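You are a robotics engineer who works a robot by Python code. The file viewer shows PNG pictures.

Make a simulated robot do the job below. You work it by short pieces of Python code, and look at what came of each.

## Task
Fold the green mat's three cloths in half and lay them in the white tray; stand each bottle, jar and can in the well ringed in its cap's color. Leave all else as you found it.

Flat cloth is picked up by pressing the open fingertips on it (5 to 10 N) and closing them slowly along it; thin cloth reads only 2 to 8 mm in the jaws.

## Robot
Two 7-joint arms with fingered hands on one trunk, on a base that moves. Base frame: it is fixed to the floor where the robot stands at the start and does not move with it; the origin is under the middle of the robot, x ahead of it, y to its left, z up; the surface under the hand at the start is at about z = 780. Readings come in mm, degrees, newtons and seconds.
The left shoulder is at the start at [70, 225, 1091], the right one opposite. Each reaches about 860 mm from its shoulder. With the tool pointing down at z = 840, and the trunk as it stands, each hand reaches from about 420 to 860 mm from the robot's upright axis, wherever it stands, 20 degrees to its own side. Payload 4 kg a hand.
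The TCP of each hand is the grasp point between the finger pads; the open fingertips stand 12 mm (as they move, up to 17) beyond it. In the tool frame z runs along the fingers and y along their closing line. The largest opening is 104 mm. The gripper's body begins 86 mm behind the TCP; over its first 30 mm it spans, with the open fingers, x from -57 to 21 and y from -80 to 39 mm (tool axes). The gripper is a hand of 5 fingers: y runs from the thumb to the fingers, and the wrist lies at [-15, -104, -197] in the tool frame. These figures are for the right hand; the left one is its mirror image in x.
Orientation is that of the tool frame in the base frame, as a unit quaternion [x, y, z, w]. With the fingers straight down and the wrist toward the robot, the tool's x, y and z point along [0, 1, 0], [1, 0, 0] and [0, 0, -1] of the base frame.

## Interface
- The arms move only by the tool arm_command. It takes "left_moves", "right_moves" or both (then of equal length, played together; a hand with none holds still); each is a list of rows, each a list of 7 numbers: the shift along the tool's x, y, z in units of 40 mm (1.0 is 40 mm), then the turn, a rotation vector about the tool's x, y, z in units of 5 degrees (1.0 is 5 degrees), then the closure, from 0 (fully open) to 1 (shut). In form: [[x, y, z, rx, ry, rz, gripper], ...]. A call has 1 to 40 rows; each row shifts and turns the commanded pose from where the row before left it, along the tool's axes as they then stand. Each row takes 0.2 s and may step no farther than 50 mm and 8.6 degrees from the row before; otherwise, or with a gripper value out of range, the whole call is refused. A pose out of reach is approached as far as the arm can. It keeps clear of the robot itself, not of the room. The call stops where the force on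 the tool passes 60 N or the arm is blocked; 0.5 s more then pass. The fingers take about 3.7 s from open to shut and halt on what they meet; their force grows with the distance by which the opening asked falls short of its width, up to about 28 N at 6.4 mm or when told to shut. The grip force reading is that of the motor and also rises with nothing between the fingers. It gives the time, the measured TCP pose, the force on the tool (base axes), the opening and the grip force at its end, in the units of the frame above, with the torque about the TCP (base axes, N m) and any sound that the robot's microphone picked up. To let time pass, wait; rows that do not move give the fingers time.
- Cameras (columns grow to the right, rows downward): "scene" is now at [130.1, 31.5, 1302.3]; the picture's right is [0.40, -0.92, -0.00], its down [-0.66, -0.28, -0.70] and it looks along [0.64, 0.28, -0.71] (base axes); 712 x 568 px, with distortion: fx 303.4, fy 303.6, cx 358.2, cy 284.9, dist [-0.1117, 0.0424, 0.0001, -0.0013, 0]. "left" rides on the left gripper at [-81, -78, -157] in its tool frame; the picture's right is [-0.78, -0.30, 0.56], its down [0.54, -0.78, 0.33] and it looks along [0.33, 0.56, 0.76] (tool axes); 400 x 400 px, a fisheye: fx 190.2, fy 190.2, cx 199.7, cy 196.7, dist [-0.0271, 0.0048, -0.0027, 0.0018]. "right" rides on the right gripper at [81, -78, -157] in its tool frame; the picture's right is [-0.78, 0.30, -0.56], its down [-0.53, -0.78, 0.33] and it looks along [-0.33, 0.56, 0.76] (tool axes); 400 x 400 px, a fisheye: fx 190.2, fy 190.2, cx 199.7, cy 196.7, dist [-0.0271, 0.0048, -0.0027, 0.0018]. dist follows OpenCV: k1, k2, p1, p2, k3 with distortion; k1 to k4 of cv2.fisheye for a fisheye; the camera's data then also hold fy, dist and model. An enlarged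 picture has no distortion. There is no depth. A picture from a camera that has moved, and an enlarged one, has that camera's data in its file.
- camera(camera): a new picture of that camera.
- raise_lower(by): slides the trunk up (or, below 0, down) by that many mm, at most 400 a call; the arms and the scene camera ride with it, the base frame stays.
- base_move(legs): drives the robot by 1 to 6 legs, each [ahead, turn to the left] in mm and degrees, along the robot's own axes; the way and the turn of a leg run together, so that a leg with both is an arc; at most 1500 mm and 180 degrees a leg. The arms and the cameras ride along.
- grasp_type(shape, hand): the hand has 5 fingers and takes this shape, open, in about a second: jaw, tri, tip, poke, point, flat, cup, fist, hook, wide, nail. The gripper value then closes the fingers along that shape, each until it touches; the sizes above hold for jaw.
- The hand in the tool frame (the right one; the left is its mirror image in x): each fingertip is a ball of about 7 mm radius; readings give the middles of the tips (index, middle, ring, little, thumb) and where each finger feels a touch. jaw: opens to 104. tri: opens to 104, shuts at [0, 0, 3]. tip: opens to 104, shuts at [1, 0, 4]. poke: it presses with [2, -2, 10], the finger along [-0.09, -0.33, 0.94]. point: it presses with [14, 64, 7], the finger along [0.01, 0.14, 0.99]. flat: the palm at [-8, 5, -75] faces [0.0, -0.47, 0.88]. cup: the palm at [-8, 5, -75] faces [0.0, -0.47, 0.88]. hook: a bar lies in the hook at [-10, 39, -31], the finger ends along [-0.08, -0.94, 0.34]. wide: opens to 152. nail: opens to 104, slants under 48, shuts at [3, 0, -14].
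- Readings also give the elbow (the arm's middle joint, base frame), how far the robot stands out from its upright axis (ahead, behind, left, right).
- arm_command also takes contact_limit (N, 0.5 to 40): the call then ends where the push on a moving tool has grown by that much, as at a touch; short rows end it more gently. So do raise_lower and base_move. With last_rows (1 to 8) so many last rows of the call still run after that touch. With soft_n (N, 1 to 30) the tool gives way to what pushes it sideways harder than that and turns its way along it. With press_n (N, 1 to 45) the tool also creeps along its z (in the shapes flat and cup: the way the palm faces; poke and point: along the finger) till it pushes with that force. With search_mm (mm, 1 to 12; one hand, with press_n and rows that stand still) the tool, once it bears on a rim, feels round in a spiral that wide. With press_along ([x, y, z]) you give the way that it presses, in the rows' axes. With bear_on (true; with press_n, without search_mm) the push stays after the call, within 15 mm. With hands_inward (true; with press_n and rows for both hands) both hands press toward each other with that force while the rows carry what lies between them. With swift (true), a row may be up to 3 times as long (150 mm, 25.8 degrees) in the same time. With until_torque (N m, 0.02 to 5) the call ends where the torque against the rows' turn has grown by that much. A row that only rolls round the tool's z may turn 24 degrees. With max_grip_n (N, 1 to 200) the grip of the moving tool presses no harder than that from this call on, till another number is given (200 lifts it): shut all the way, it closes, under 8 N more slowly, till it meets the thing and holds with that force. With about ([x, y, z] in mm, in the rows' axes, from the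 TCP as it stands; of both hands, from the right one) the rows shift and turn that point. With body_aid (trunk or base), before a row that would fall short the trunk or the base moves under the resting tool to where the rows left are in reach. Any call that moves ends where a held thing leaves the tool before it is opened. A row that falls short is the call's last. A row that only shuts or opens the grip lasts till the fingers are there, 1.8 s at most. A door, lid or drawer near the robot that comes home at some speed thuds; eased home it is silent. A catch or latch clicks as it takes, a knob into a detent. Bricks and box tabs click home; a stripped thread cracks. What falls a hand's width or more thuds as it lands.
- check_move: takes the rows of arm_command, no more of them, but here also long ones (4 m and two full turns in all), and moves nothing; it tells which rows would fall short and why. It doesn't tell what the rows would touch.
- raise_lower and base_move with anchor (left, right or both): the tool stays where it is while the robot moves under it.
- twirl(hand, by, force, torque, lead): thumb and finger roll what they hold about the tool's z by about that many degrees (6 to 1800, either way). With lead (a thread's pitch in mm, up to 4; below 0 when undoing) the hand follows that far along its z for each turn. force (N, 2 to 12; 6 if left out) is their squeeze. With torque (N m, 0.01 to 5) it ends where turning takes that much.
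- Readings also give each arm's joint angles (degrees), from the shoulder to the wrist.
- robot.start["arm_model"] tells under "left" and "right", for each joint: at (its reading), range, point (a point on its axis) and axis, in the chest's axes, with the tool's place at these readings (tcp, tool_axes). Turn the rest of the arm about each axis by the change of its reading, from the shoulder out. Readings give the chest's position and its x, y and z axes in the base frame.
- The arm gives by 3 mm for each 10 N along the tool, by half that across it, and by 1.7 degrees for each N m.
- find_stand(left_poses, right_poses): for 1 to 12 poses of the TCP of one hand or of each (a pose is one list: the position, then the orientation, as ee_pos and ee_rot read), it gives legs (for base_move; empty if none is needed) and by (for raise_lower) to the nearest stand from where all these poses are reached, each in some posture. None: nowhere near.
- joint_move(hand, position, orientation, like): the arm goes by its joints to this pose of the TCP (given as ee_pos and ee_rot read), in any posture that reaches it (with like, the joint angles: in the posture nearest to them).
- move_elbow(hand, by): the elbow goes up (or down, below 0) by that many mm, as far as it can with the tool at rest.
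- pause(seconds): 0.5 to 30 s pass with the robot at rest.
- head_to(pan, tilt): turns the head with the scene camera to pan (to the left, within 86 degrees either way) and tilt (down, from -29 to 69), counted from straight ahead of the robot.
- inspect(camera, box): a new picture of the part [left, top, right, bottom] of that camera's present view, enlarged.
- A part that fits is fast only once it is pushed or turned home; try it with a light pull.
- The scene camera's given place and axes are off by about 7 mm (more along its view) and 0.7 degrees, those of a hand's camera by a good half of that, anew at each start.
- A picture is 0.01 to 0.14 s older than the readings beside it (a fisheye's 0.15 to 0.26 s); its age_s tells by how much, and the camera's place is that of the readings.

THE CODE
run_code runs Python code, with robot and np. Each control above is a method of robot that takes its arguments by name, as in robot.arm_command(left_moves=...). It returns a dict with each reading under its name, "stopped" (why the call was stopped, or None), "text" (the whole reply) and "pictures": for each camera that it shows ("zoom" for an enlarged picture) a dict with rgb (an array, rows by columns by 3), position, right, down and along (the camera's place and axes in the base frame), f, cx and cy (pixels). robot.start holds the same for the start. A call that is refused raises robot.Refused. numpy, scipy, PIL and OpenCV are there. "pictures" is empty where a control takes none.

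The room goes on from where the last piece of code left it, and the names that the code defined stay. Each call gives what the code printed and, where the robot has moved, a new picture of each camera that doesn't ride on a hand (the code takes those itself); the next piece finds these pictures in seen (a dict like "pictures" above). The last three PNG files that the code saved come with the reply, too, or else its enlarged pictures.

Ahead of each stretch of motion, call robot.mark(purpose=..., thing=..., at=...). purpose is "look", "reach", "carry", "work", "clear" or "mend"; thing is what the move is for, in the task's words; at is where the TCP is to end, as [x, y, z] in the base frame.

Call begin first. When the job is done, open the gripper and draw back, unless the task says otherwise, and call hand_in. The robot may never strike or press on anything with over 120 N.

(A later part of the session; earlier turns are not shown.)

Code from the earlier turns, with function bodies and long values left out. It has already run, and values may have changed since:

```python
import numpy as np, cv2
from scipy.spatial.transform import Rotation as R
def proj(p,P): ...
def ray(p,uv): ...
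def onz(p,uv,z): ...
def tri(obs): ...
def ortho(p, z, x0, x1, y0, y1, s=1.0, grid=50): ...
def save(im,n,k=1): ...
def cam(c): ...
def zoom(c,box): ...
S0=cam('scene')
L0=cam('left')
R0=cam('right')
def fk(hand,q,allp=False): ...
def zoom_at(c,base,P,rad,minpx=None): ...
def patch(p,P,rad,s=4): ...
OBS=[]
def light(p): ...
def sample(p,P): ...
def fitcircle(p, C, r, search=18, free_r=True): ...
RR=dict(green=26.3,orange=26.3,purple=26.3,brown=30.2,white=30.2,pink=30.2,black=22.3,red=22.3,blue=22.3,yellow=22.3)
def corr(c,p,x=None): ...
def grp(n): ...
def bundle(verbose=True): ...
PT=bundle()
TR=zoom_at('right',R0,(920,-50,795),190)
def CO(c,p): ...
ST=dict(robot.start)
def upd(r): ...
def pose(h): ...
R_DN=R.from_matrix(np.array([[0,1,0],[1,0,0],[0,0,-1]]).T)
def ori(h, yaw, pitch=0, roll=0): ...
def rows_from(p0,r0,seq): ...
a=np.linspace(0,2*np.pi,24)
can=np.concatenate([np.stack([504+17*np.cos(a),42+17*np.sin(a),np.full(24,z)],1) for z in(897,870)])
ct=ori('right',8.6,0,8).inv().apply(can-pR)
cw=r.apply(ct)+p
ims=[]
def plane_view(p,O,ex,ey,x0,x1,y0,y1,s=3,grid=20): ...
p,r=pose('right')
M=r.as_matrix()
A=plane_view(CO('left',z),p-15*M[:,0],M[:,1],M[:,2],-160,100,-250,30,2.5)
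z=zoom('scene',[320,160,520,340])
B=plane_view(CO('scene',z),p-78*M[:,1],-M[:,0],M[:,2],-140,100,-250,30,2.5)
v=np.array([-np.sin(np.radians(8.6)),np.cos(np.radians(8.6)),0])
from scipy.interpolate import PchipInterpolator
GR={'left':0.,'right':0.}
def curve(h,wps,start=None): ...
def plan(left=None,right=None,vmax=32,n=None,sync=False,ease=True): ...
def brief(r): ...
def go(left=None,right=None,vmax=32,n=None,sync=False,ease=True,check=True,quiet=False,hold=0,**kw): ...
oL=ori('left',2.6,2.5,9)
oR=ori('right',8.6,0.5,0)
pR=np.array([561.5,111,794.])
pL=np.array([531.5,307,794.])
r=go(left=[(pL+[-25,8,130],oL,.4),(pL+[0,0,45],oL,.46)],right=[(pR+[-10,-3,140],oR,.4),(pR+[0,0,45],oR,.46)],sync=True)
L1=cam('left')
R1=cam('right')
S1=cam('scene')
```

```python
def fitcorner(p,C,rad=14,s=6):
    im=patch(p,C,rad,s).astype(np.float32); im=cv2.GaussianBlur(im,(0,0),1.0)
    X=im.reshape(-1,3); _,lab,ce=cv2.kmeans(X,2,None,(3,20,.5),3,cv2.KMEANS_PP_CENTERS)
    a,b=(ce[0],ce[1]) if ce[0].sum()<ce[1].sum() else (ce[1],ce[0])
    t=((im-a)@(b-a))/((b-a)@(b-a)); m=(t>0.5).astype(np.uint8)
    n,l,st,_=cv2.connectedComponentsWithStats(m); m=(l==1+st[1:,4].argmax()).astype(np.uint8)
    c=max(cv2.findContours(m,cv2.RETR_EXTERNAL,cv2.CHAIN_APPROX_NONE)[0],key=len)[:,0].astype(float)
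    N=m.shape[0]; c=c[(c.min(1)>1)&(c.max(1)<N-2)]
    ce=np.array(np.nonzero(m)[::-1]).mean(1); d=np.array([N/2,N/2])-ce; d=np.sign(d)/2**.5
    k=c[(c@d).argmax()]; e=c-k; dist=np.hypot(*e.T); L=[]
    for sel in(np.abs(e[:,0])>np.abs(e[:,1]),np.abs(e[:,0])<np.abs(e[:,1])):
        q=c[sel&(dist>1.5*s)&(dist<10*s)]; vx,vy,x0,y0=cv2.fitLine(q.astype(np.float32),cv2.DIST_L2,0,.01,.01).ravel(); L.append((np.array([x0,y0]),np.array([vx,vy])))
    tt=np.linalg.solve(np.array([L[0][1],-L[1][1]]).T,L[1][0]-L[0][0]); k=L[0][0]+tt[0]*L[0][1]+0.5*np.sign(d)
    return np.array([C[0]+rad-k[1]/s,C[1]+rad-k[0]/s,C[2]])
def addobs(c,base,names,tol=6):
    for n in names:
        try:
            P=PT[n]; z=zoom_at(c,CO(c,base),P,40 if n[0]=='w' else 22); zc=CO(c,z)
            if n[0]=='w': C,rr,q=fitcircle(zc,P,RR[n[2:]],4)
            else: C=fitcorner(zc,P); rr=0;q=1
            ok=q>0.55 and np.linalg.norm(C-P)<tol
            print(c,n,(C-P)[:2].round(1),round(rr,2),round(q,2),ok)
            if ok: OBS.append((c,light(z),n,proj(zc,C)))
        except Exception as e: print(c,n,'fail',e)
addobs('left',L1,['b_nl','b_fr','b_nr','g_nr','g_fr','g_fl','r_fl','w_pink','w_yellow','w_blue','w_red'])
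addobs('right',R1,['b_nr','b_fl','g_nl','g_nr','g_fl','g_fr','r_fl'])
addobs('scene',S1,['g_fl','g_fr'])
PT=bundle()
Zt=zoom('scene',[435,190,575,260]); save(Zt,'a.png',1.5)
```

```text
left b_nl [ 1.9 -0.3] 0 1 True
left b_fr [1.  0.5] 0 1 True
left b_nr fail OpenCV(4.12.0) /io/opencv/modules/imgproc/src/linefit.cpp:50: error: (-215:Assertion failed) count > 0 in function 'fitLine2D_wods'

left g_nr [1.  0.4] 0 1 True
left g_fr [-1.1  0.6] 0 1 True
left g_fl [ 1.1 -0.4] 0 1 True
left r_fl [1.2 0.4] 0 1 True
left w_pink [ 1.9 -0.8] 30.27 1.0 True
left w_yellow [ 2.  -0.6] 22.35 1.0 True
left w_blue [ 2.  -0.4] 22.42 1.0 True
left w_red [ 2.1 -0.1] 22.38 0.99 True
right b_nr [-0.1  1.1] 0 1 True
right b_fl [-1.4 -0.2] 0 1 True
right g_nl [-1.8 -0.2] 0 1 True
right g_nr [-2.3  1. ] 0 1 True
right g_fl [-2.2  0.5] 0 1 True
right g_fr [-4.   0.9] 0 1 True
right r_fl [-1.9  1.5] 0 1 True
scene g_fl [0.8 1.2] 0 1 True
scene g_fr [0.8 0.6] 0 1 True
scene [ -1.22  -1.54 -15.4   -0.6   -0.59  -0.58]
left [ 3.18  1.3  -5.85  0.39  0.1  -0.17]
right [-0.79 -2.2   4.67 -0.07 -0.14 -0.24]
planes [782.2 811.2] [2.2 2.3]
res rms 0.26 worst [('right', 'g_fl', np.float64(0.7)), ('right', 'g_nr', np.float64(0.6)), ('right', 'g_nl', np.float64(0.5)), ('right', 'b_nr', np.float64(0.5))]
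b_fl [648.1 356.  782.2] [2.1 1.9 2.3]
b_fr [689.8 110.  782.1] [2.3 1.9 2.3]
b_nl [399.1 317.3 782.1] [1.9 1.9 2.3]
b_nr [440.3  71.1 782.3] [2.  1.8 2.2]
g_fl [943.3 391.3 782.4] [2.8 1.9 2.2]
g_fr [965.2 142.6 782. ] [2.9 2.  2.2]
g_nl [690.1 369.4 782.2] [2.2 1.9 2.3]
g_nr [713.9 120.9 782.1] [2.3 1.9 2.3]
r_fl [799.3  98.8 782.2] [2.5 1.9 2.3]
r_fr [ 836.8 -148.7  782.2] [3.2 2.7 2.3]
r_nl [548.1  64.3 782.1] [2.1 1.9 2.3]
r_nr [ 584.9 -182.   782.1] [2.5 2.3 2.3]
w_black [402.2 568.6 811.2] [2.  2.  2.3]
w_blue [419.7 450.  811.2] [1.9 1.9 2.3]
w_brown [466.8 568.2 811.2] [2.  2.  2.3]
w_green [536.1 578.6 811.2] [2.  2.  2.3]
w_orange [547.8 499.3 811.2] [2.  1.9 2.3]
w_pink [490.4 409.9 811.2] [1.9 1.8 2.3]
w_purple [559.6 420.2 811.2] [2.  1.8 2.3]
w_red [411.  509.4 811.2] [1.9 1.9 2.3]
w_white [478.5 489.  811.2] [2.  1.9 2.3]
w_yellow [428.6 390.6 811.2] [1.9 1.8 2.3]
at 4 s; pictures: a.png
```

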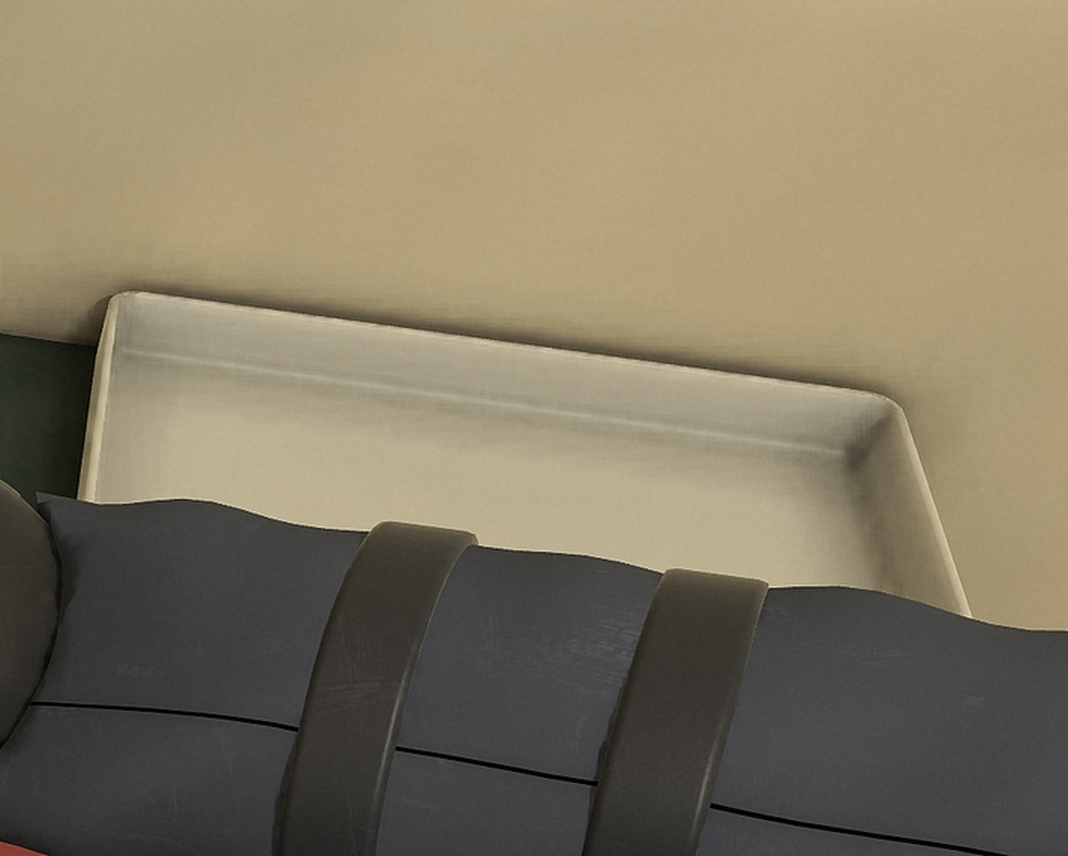

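```python
TH=8.3; U=np.array([np.cos(np.radians(TH)),np.sin(np.radians(TH)),0]); V=np.array([-U[1],U[0],0]); Z=np.array([0,0,1.])
def T(u,v,z): return u*U+v*V+z*Z
def toT(P): P=np.array(P); return np.array([P@U,P@V,P[2]])
def tview(p,z,u0,u1,v0,v1,s=2,grid=20): return plane_view(p,z*Z,-V,-U,-v1,-v0,-u1,-u0,s,grid)
TL1=zoom_at('left',L1,(910,-60,805),110); TR1=zoom_at('right',R1,(910,-60,805),110)
views=[CO('scene',Zt),CO('left',TL1),CO('right',TR1),CO('right',TR)]
ims=[tview(p,816,780,1040,-370,0,2) for p in views]
save(np.vstack([np.hstack(ims[:2]),np.hstack(ims[2:])]),'a.png')
Zw=zoom('scene',[330,185,480,260])
save(tview(CO('scene',Zw),781,700,1060,-60,400,2),'b.png')
```

```text
at 4 s; pictures: a.png, b.png
```

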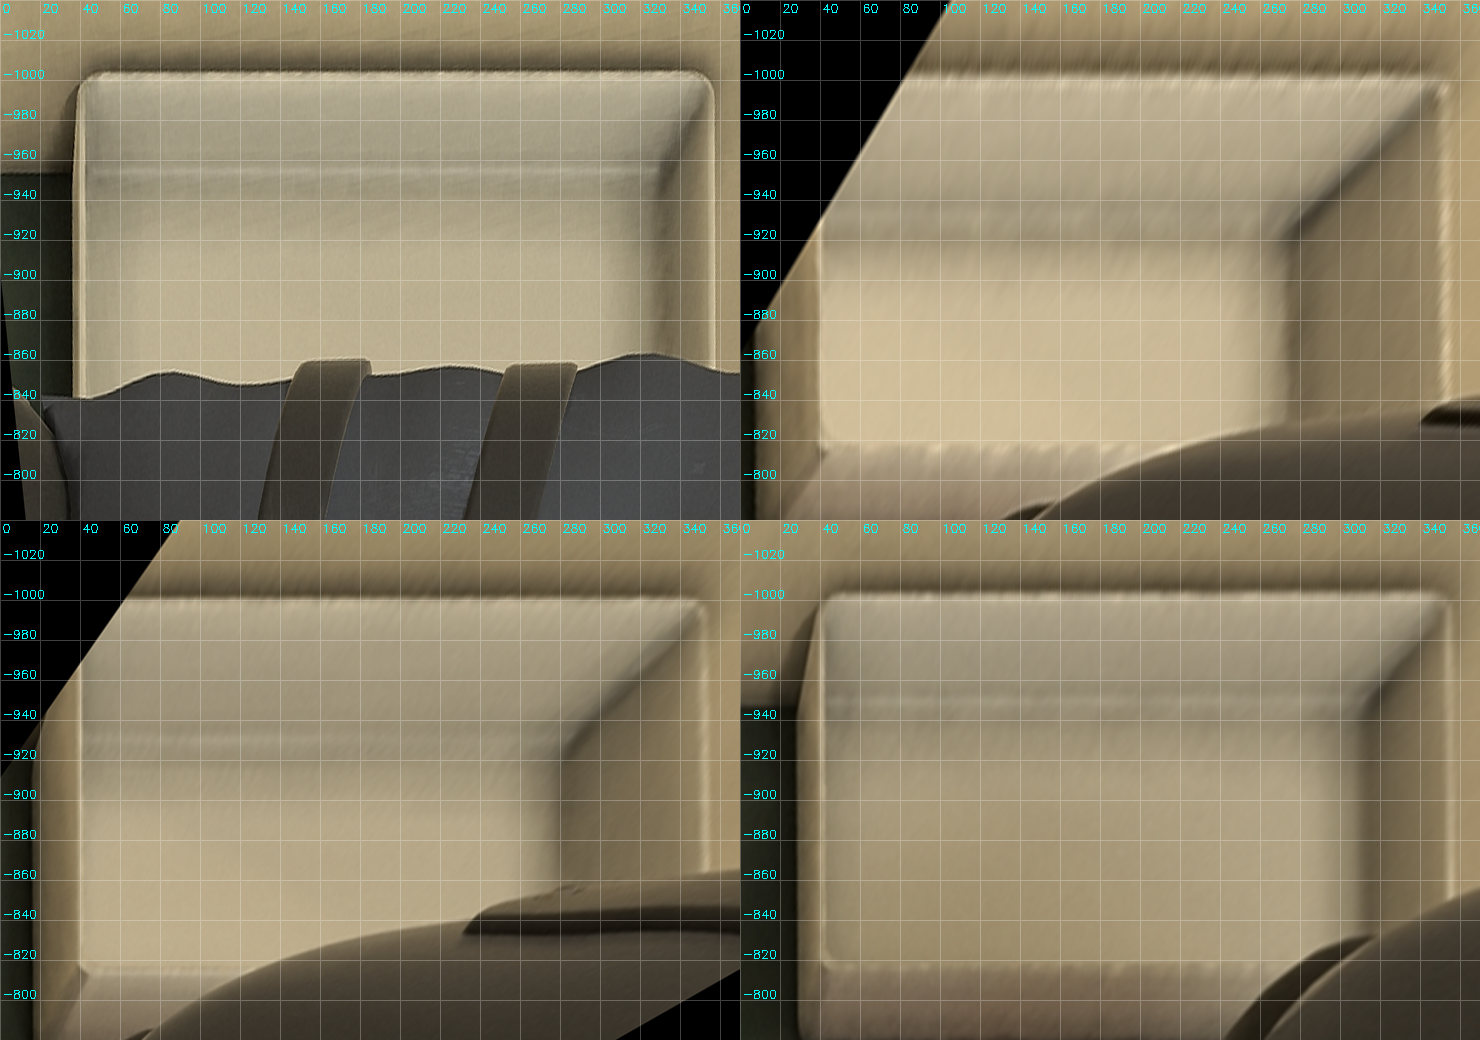

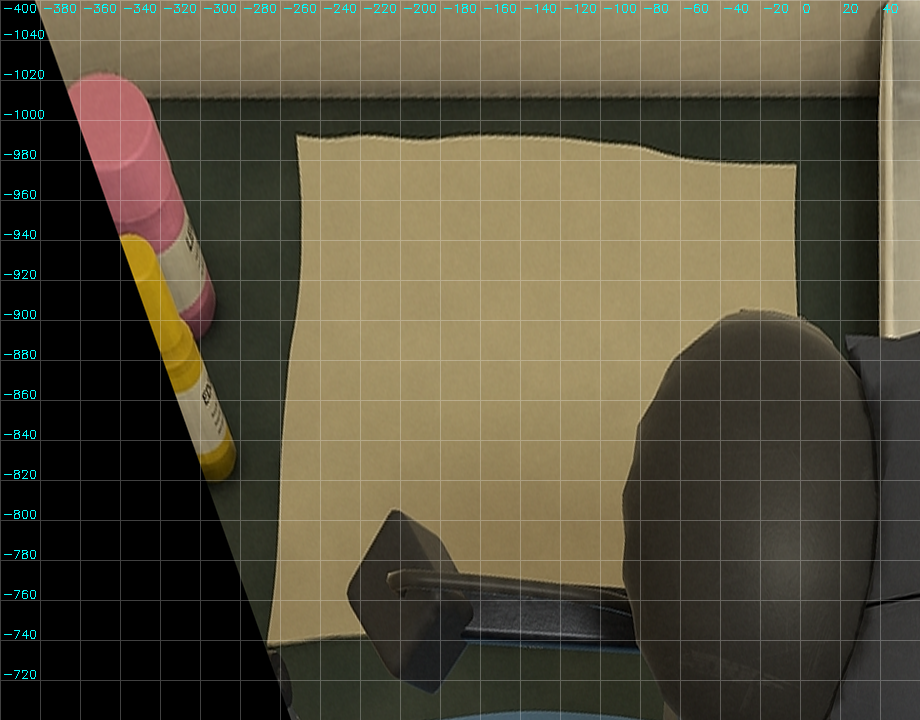

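```python
pR=np.array([562.5,110,794.]);pL=np.array([531,307,794.])
r=go(left=[(pL+[0,0,4],oL,.46)],right=[(pR+[0,0,3],oR,.46)],vmax=14)
still=lambda g,n:[[0,0,0,0,0,0,float(g)]]*n
if r['stopped'] is None:
    r=upd(robot.arm_command(left_moves=still(.46,5),right_moves=still(.46,5),press_n=7)); brief(r)
    print(r['text'])
save(np.hstack([cam('left')['rgb'],cam('right')['rgb']]),'a.png',2)
save(zoom('scene',[250,190,520,400]),'b.png',1.5)
```

```text
t 6.1 stopped: None
  left [531.4, 308.0, 798.1] F [0.3, 0.7, 0.1] w 56.8 gf 0.1 q [38, 69, -49, 114, 48, -54, 52] elbow [159.0, 529.0, 997.0]
  right [562.5, 110.3, 797.6] F [0.7, -1.6, 0.0] w 56.4 gf 0.1 q [88, 1, -105, 83, -130, 68, -93] elbow [400.0, -211.0, 1073.0]
  | left joints allow a turn about the tool's z of: [200.0, -130.0]
  | right joints allow a turn about the tool's z of: [60.0, -50.0]
t 7.5 stopped: None
  left [531.2, 307.4, 793.8] F [-0.2, 1.7, 9.4] w 56.8 gf 0.0 q [37, 69, -49, 113, 48, -54, 51] elbow [161.0, 528.0, 994.0]
  right [562.6, 110.2, 792.1] F [1.4, -0.4, 6.5] w 55.8 gf 0.0 q [87, 1, -106, 82, -130, 68, -93] elbow [400.0, -210.0, 1069.0]
  | left_mean force: [-0.1, 1.04, 4.43]
  | right_mean force: [0.69, -0.67, 3.48]
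  | left joints allow a turn about the tool's z of: [200.0, -130.0]
  | right joints allow a turn about the tool's z of: [60.0, -50.0]
time: 7.5
left_ee_pos: [531.2, 307.4, 793.8]
left_ee_rot: [0.691, 0.719, -0.037, 0.071]
left_force: [-0.2, 1.7, 9.4]
left_mean force: [-0.1, 1.04, 4.43]
left_wrist_torque: [-0.01, 0.46, -0.01]
left_width: 56.8
left_gripper_force: 0.0
left_shape: jaw
left_fingertips: [[-4.9, 36.0, 3.7], [11.0, 35.0, 3.6], [27.4, 35.9, -0.1], [43.0, 38.2, -12.5], [0.7, -36.3, 2.7]]
left_joint angles: [37.2, 68.9, -48.8, 113.1, 47.6, -53.6, 51.4]
left_elbow: [161.0, 528.0, 994.0]
right_ee_pos: [562.6, 110.2, 792.1]
right_ee_rot: [0.65, 0.76, 0.004, 0.003]
right_force: [1.4, -0.4, 6.5]
right_mean force: [0.69, -0.67, 3.48]
right_wrist_torque: [0.18, 0.48, 0.25]
right_width: 55.8
right_gripper_force: 0.0
right_shape: jaw
right_fingertips: [[5.6, 35.2, 4.2], [-11.2, 34.8, 4.4], [-26.7, 35.9, 0.2], [-41.8, 37.3, -12.0], [-0.7, -35.8, 3.1]]
right_joint angles: [86.9, 0.7, -105.5, 82.4, -130.3, 67.6, -93.4]
right_elbow: [400.0, -210.0, 1069.0]
left joints allow a turn about the tool's z of: [200.0, -130.0]
right joints allow a turn about the tool's z of: [60.0, -50.0]
trunk travel left (down, up): [-586.0, 354.0]
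robot x, y, heading: [-2.2, 0.4, -0.1]
stands out: [630.0, 270.0, 600.0, 310.0]
chest position: [0.3, -4.8, 1095.7]
chest axes: [[1.0, 0.0002, -0.0001], [-0.0002, 1.0, 0.0045], [0.0001, -0.0045, 1.0]]
head pan, tilt: [23.3, 45.6]
at 8 s; pictures: scene, a.png, b.png
```

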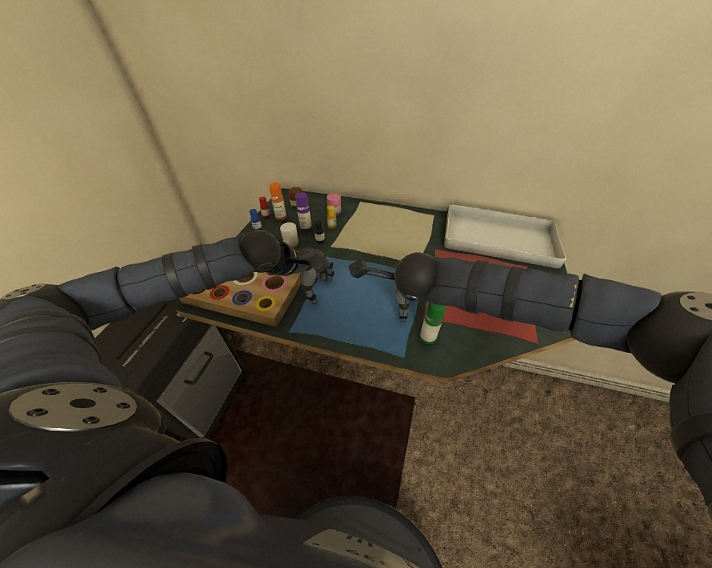

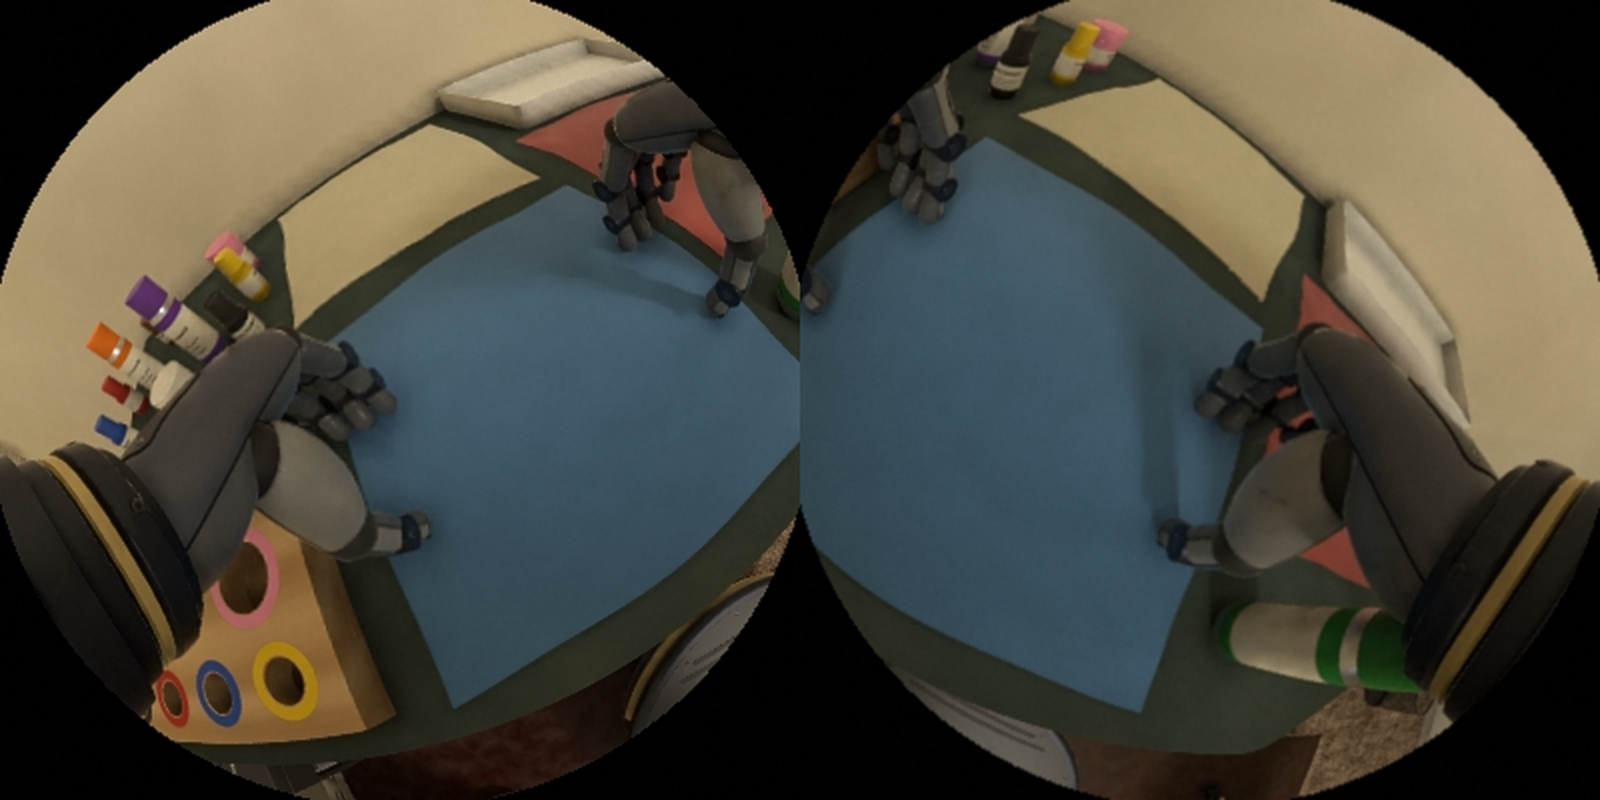

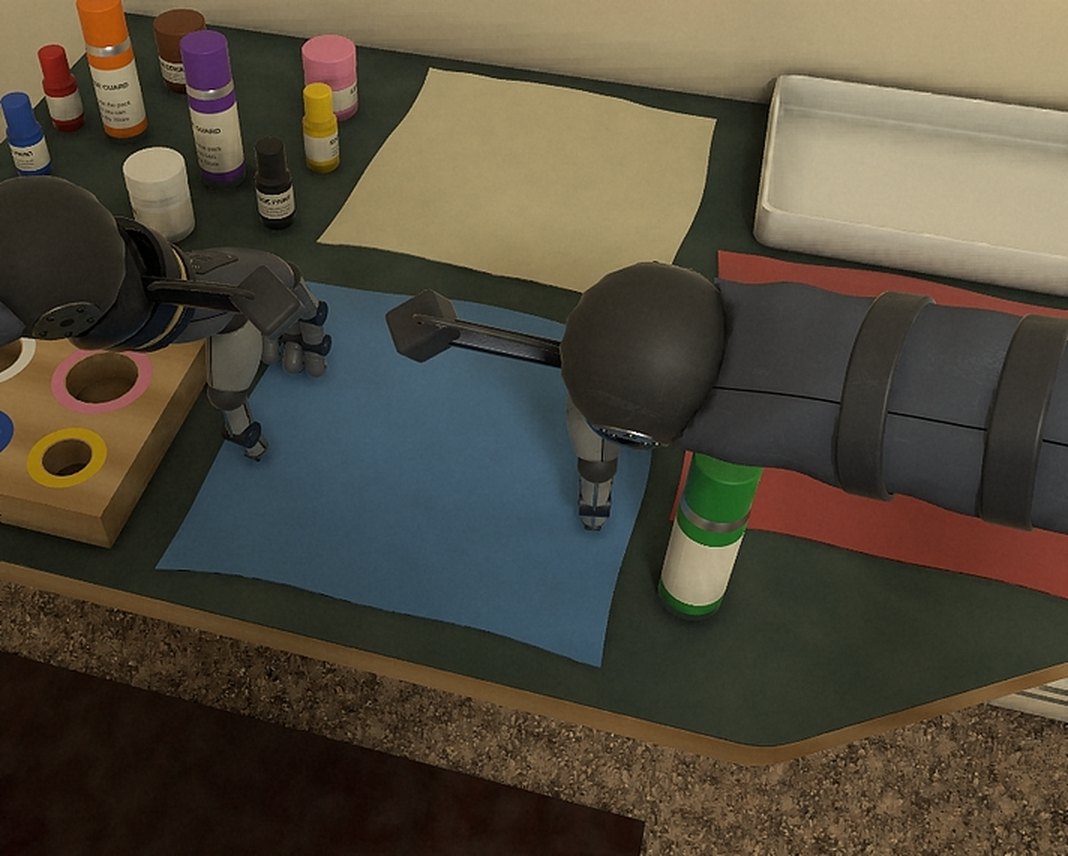

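```python
a=zoom('left',[290,60,400,170]); b=zoom('right',[0,60,110,170]); c=zoom('right',[260,270,380,390]); d=zoom('right',[165,180,275,290]); e=zoom('left',[125,175,235,285]); f=zoom('left',[350,60,400,160])
save(np.vstack([np.hstack([a['rgb'],b['rgb'],c['rgb']]),np.hstack([d['rgb'],e['rgb'],f['rgb']])]),'a.png',1.4)
Zt=zoom('scene',[435,195,575,280]); save(tview(CO('scene',Zt),815,780,1040,-370,0,2),'b.png')
print(ST.keys())
```

```text
dict_keys(['stopped', 'text', 'time', 'left_ee_pos', 'left_ee_rot', 'left_force', 'left_wrist_torque', 'left_width', 'left_gripper_force', 'left_shape', 'left_fingertips', 'left_joint angles', 'left_elbow', 'right_ee_pos', 'right_ee_rot', 'right_force', 'right_wrist_torque', 'right_width', 'right_gripper_force', 'right_shape', 'right_fingertips', 'right_joint angles', 'right_elbow', 'trunk travel left (down, up)', 'robot x, y, heading', 'stands out', 'chest position', 'chest axes', 'head pan, tilt', 'pictures', 'arm_model', "left joints allow a turn about the tool's z of", "right joints allow a turn about the tool's z of", 'left_mean force', 'right_mean force'])
at 8 s; pictures: a.png, b.png
```

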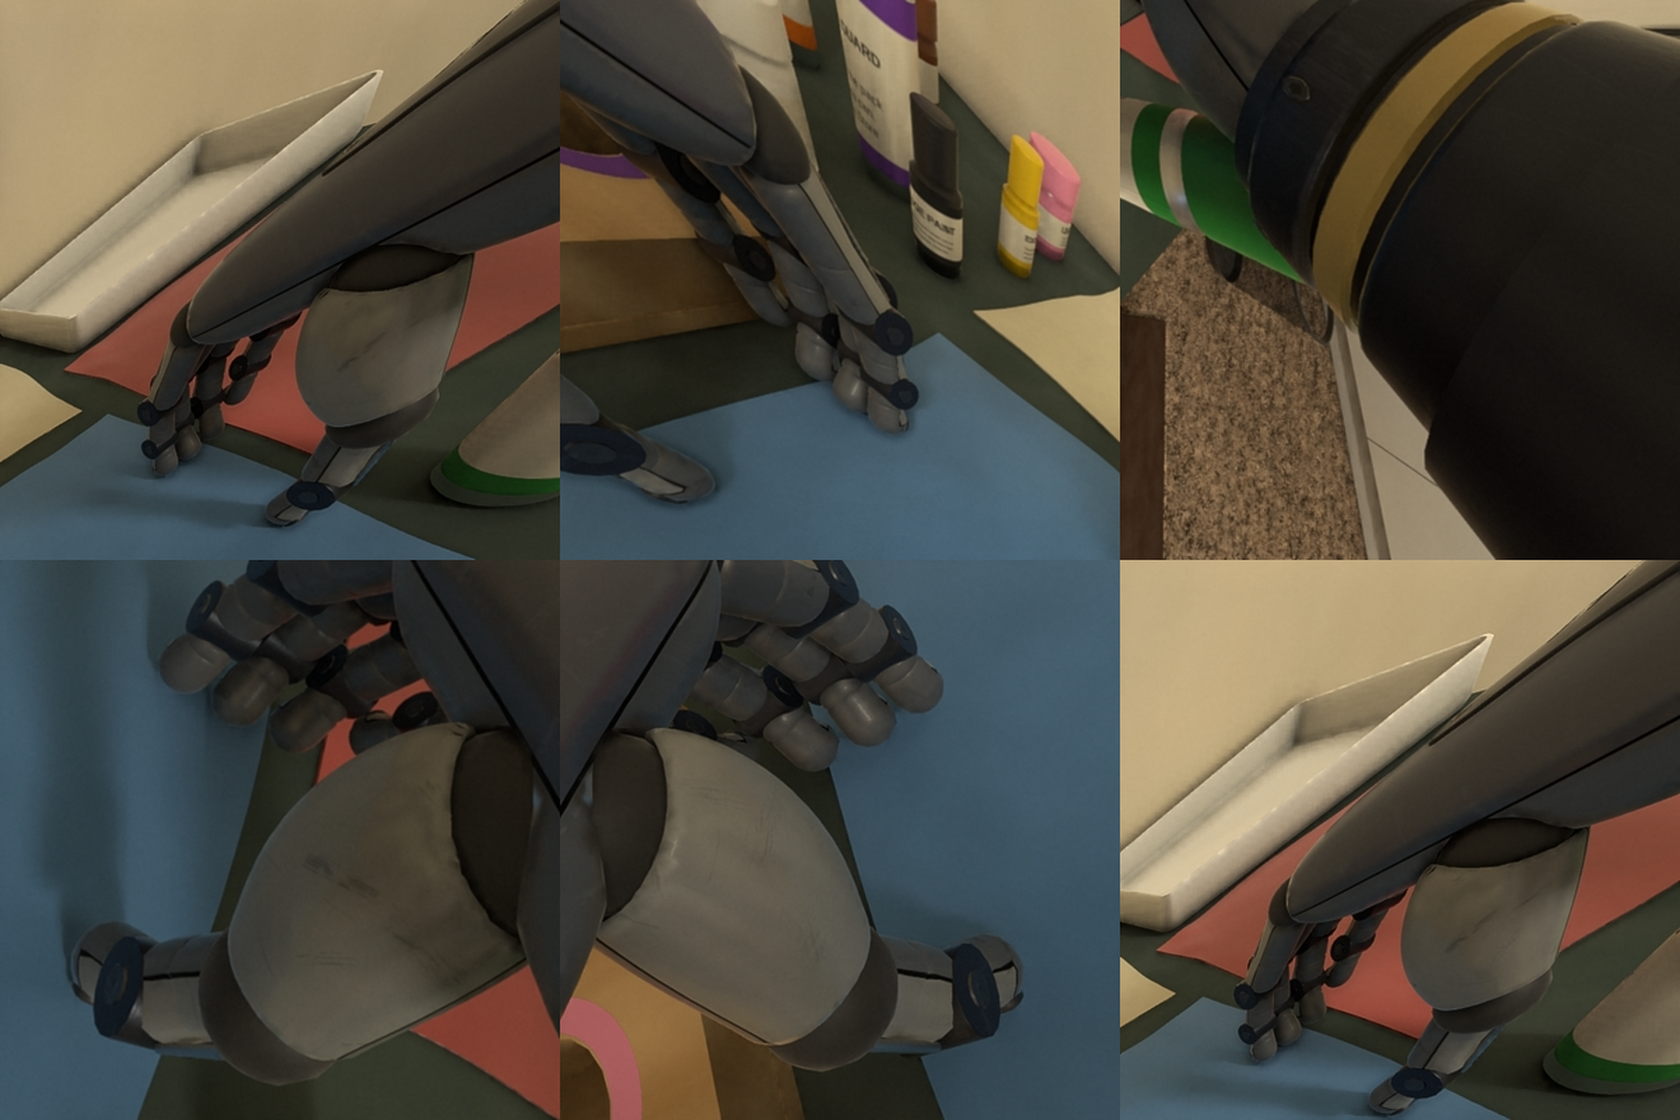

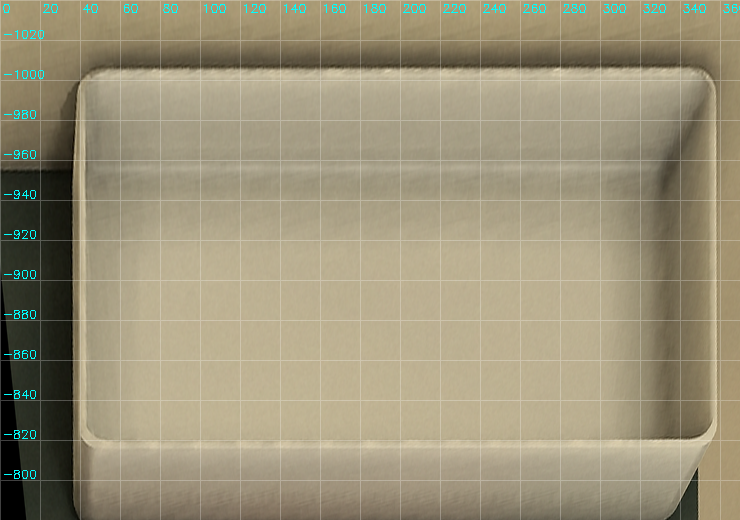

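```python
robot.mark(purpose='work',thing='blue cloth',at=pR.tolist())
rows=[[0,0,0,0,0,0,float(g)] for g in np.linspace(.46,1,13)[1:]]+still(1,1)
r=upd(robot.arm_command(left_moves=rows,right_moves=rows,press_n=7)); brief(r); GR.update(left=1.,right=1.)
print(r['left_fingertips'],r['right_fingertips'])
save(np.hstack([cam('left')['rgb'],cam('right')['rgb']]),'a.png',2)
save(zoom('scene',[270,220,460,370]),'b.png',1.5)
```

```text
t 9.5 stopped: stopped in row 3 (left hand): the held thing left the tool; the commanded pose is now the measured one
  left [531.1, 307.1, 793.5] F [1.6, -0.9, 2.0] w 38.4 gf 0.0 q [37, 69, -49, 113, 48, -54, 52] elbow [160.0, 528.0, 994.0]
  right [566.7, 110.5, 792.7] F [4.4, -0.2, 4.9] w 42.2 gf 0.0 q [87, 1, -106, 82, -131, 67, -93] elbow [400.0, -210.0, 1069.0]
  | left_mean force: [-2.64, 1.0, 5.5]
  | right_mean force: [3.12, 1.57, 5.97]
  | left joints allow a turn about the tool's z of: [200.0, -130.0]
  | right joints allow a turn about the tool's z of: [60.0, -50.0]
  | stopped in row 3 (left hand): the held thing left the tool; the commanded pose is now the measured one
[[-5.3, 27.9, 3.2], [10.5, 28.4, 4.8], [27.3, 29.6, -0.3], [42.0, 30.6, -12.1], [-1.2, -25.1, 3.4]] [[6.1, 28.1, 3.9], [-10.9, 28.2, 3.8], [-27.0, 29.2, -0.5], [-43.2, 31.1, -12.1], [0.4, -29.1, 3.0]]
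at 10 s; pictures: scene, a.png, b.png
```

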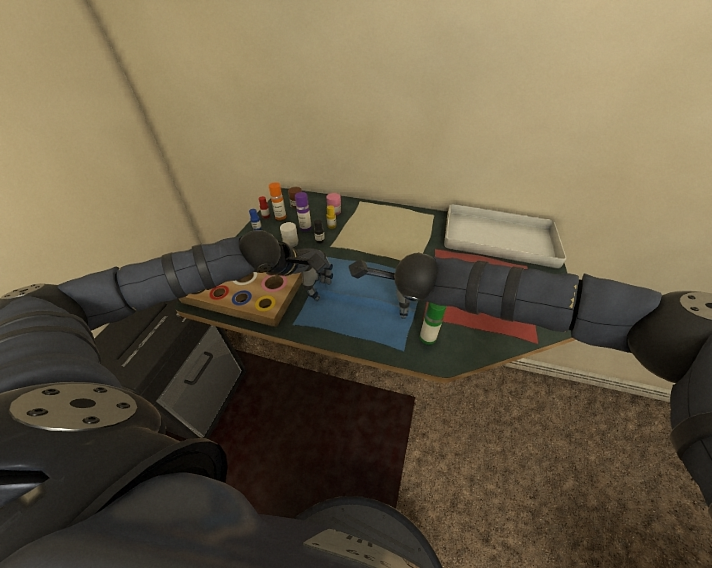

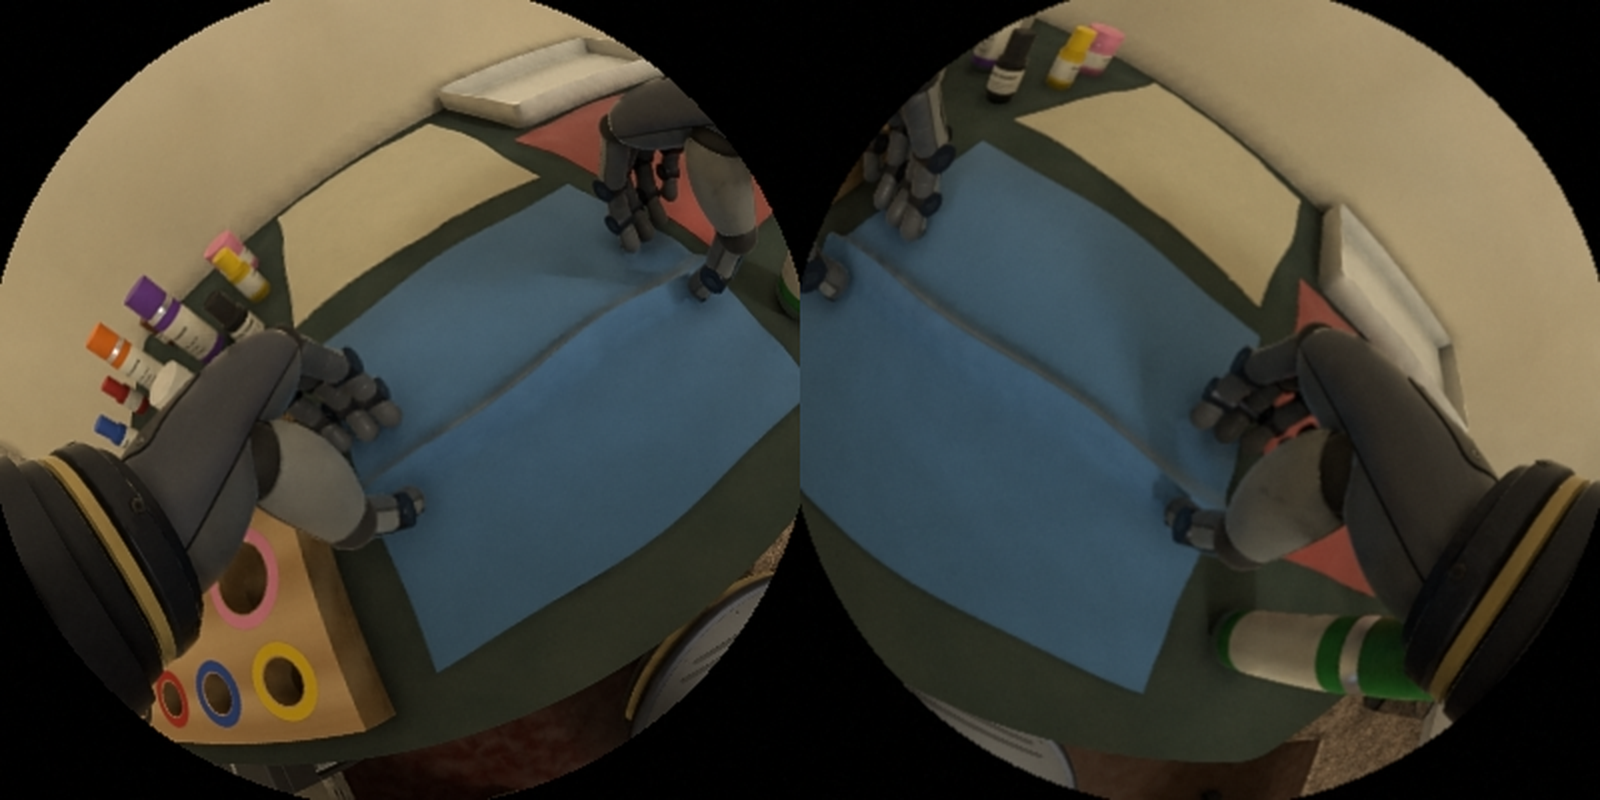

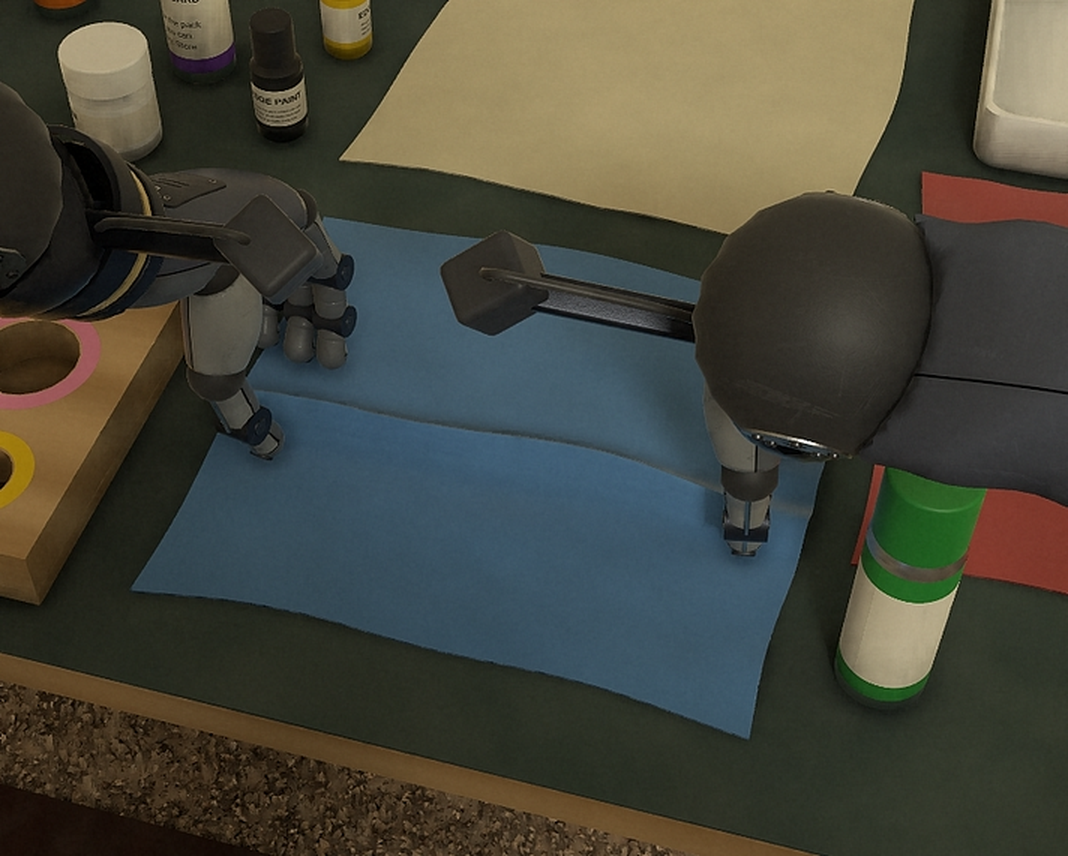

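```python
rows=[[0,0,0,0,0,0,float(g)] for g in (.68,.76,.84,.92,1)]
r=upd(robot.arm_command(left_moves=rows,right_moves=rows,press_n=7)); brief(r)
print(r['left_fingertips'],r['right_fingertips'])
save(np.hstack([cam('left')['rgb'],cam('right')['rgb']]),'a.png',2)
Zs=zoom('scene',[270,220,460,370]);save(Zs,'b.png',1.5)
save(tview(CO('scene',Zs),782,420,740,-30,300,2.5),'c.png')
```

```text
t 11.2 stopped: stopped in row 1 (left hand): the held thing left the tool; the commanded pose is now the measured one
  left [534.3, 307.2, 793.2] F [2.0, -0.3, 2.0] w 35.4 gf 0.1 q [37, 69, -49, 113, 47, -54, 52] elbow [161.0, 527.0, 993.0]
  right [567.7, 110.6, 791.7] F [0.8, -1.1, 2.5] w 17.0 gf 3.5 q [87, 1, -106, 82, -132, 67, -92] elbow [400.0, -210.0, 1069.0]
  | left joints allow a turn about the tool's z of: [200.0, -130.0]
  | right joints allow a turn about the tool's z of: [60.0, -50.0]
  | stopped in row 1 (left hand): the held thing left the tool; the commanded pose is now the measured one
[[-6.2, 23.9, 3.7], [10.5, 28.4, 4.8], [27.7, 26.2, -0.3], [43.0, 26.2, -12.1], [0.1, -23.3, 2.2]] [[6.4, 12.3, 3.6], [-11.2, 15.6, 4.4], [-27.5, 10.4, 0.0], [-42.7, 12.3, -12.0], [0.7, -12.3, 2.2]]
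at 11 s; pictures: scene, a.png, b.png, c.png
```

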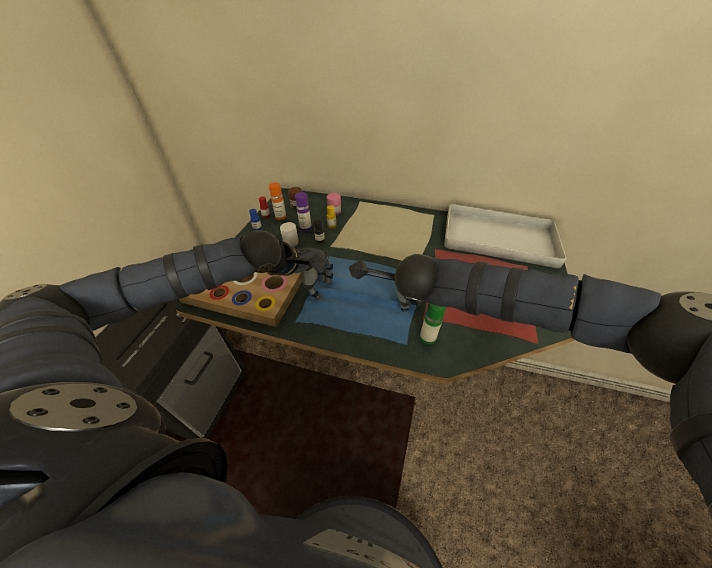

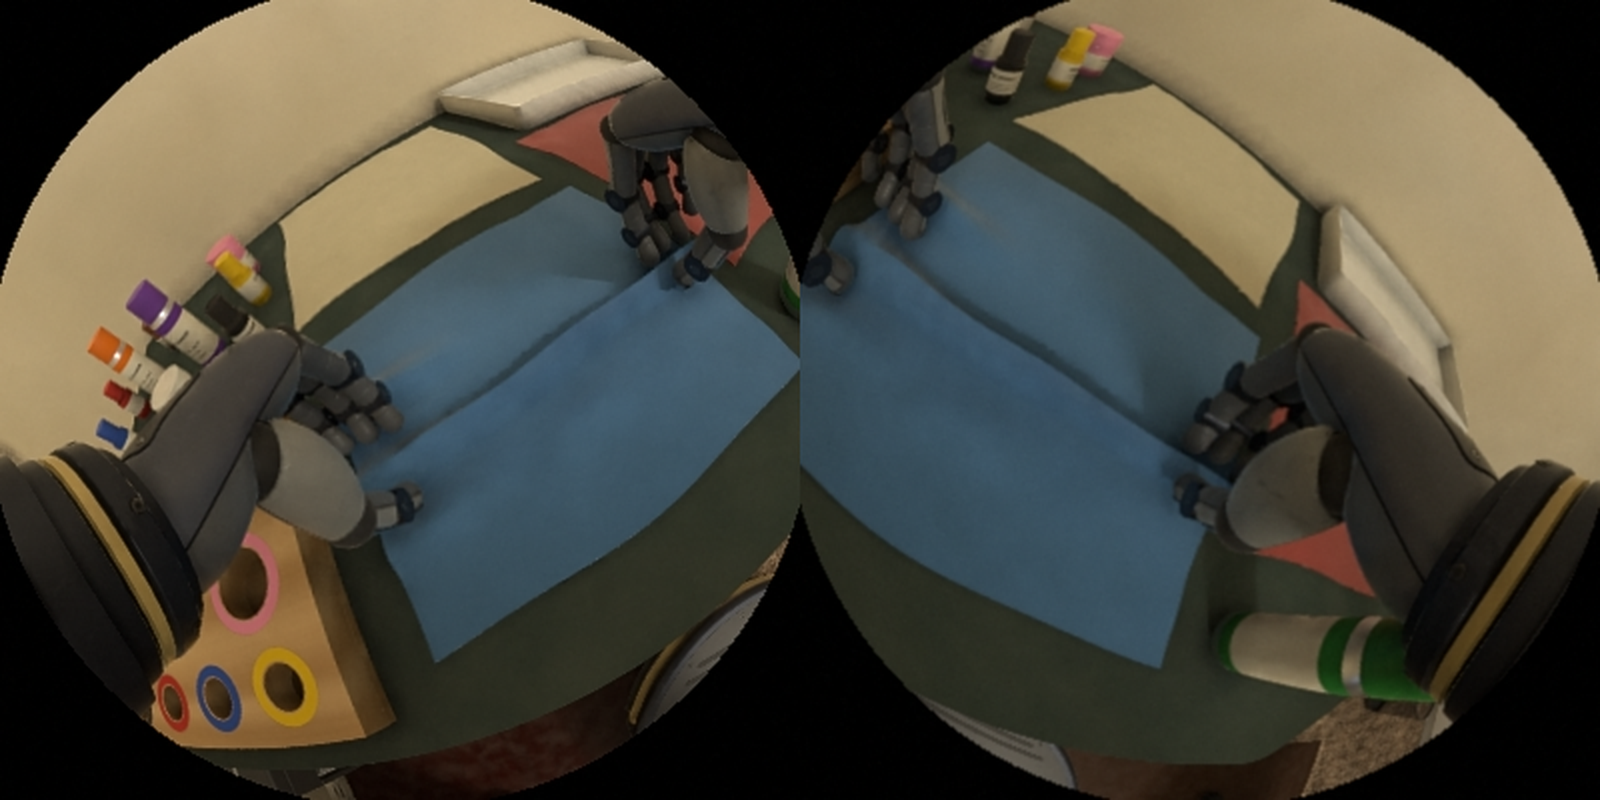

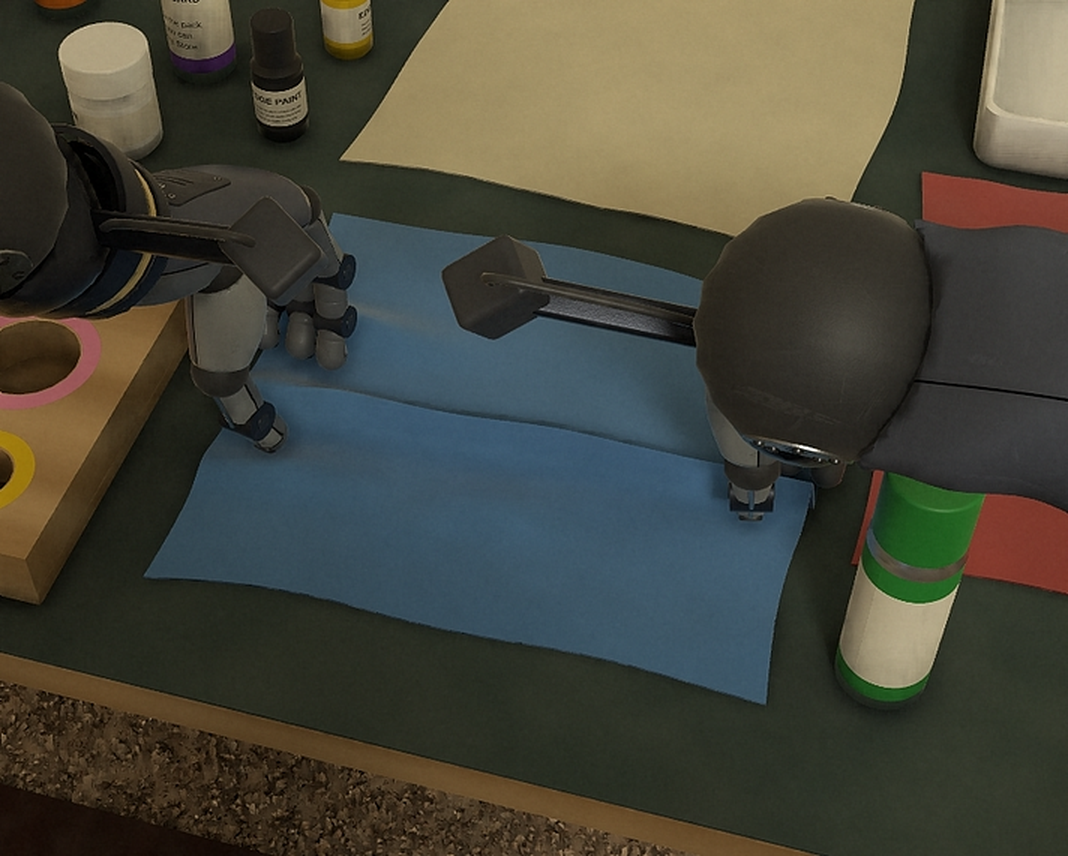

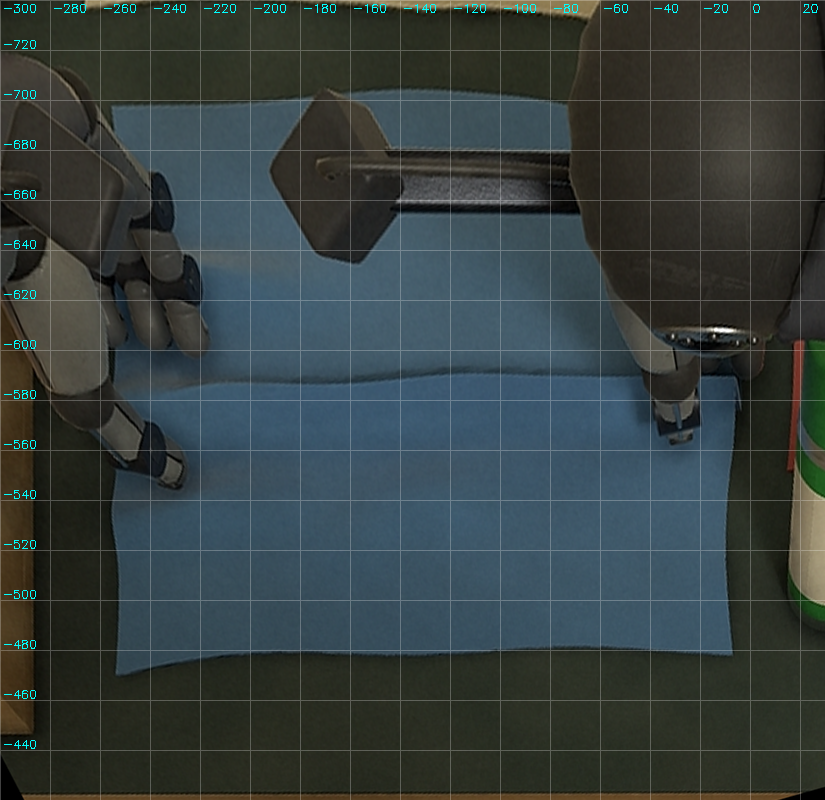

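```python
rows=still(1,2)
r=upd(robot.arm_command(left_moves=rows,right_moves=rows,press_n=5)); brief(r)
print(r['left_fingertips'],r['right_fingertips'])
save(np.hstack([cam('left')['rgb'],cam('right')['rgb']]),'a.png',2)
Zs=zoom('scene',[270,220,460,370])
save(tview(CO('scene',Zs),782,420,740,-30,300,2.5),'c.png')
```

```text
t 16.8 stopped: None
  left [534.0, 306.9, 793.7] F [1.6, -0.5, 6.1] w 34.7 gf 0.1 q [37, 68, -49, 113, 47, -54, 52] elbow [162.0, 527.0, 992.0]
  right [566.8, 111.6, 792.5] F [-0.3, 0.0, 4.4] w 0.0 gf 28.1 q [87, 1, -106, 82, -132, 67, -92] elbow [399.0, -209.0, 1069.0]
  | left_mean force: [2.0, -0.43, 4.84]
  | right_mean force: [-0.43, -0.24, 4.52]
  | left joints allow a turn about the tool's z of: [200.0, -130.0]
  | right joints allow a turn about the tool's z of: [60.0, -50.0]
[[-6.2, 23.9, 3.7], [11.4, 23.2, 3.8], [27.0, 23.8, -0.2], [43.0, 26.2, -12.1], [-0.1, -24.7, 3.1]] [[7.1, 6.8, 3.4], [-12.4, 5.5, 2.6], [-27.0, 0.5, -0.2], [-42.2, 1.6, -12.0], [-0.8, -2.3, 0.2]]
at 17 s; pictures: scene, a.png, c.png
```

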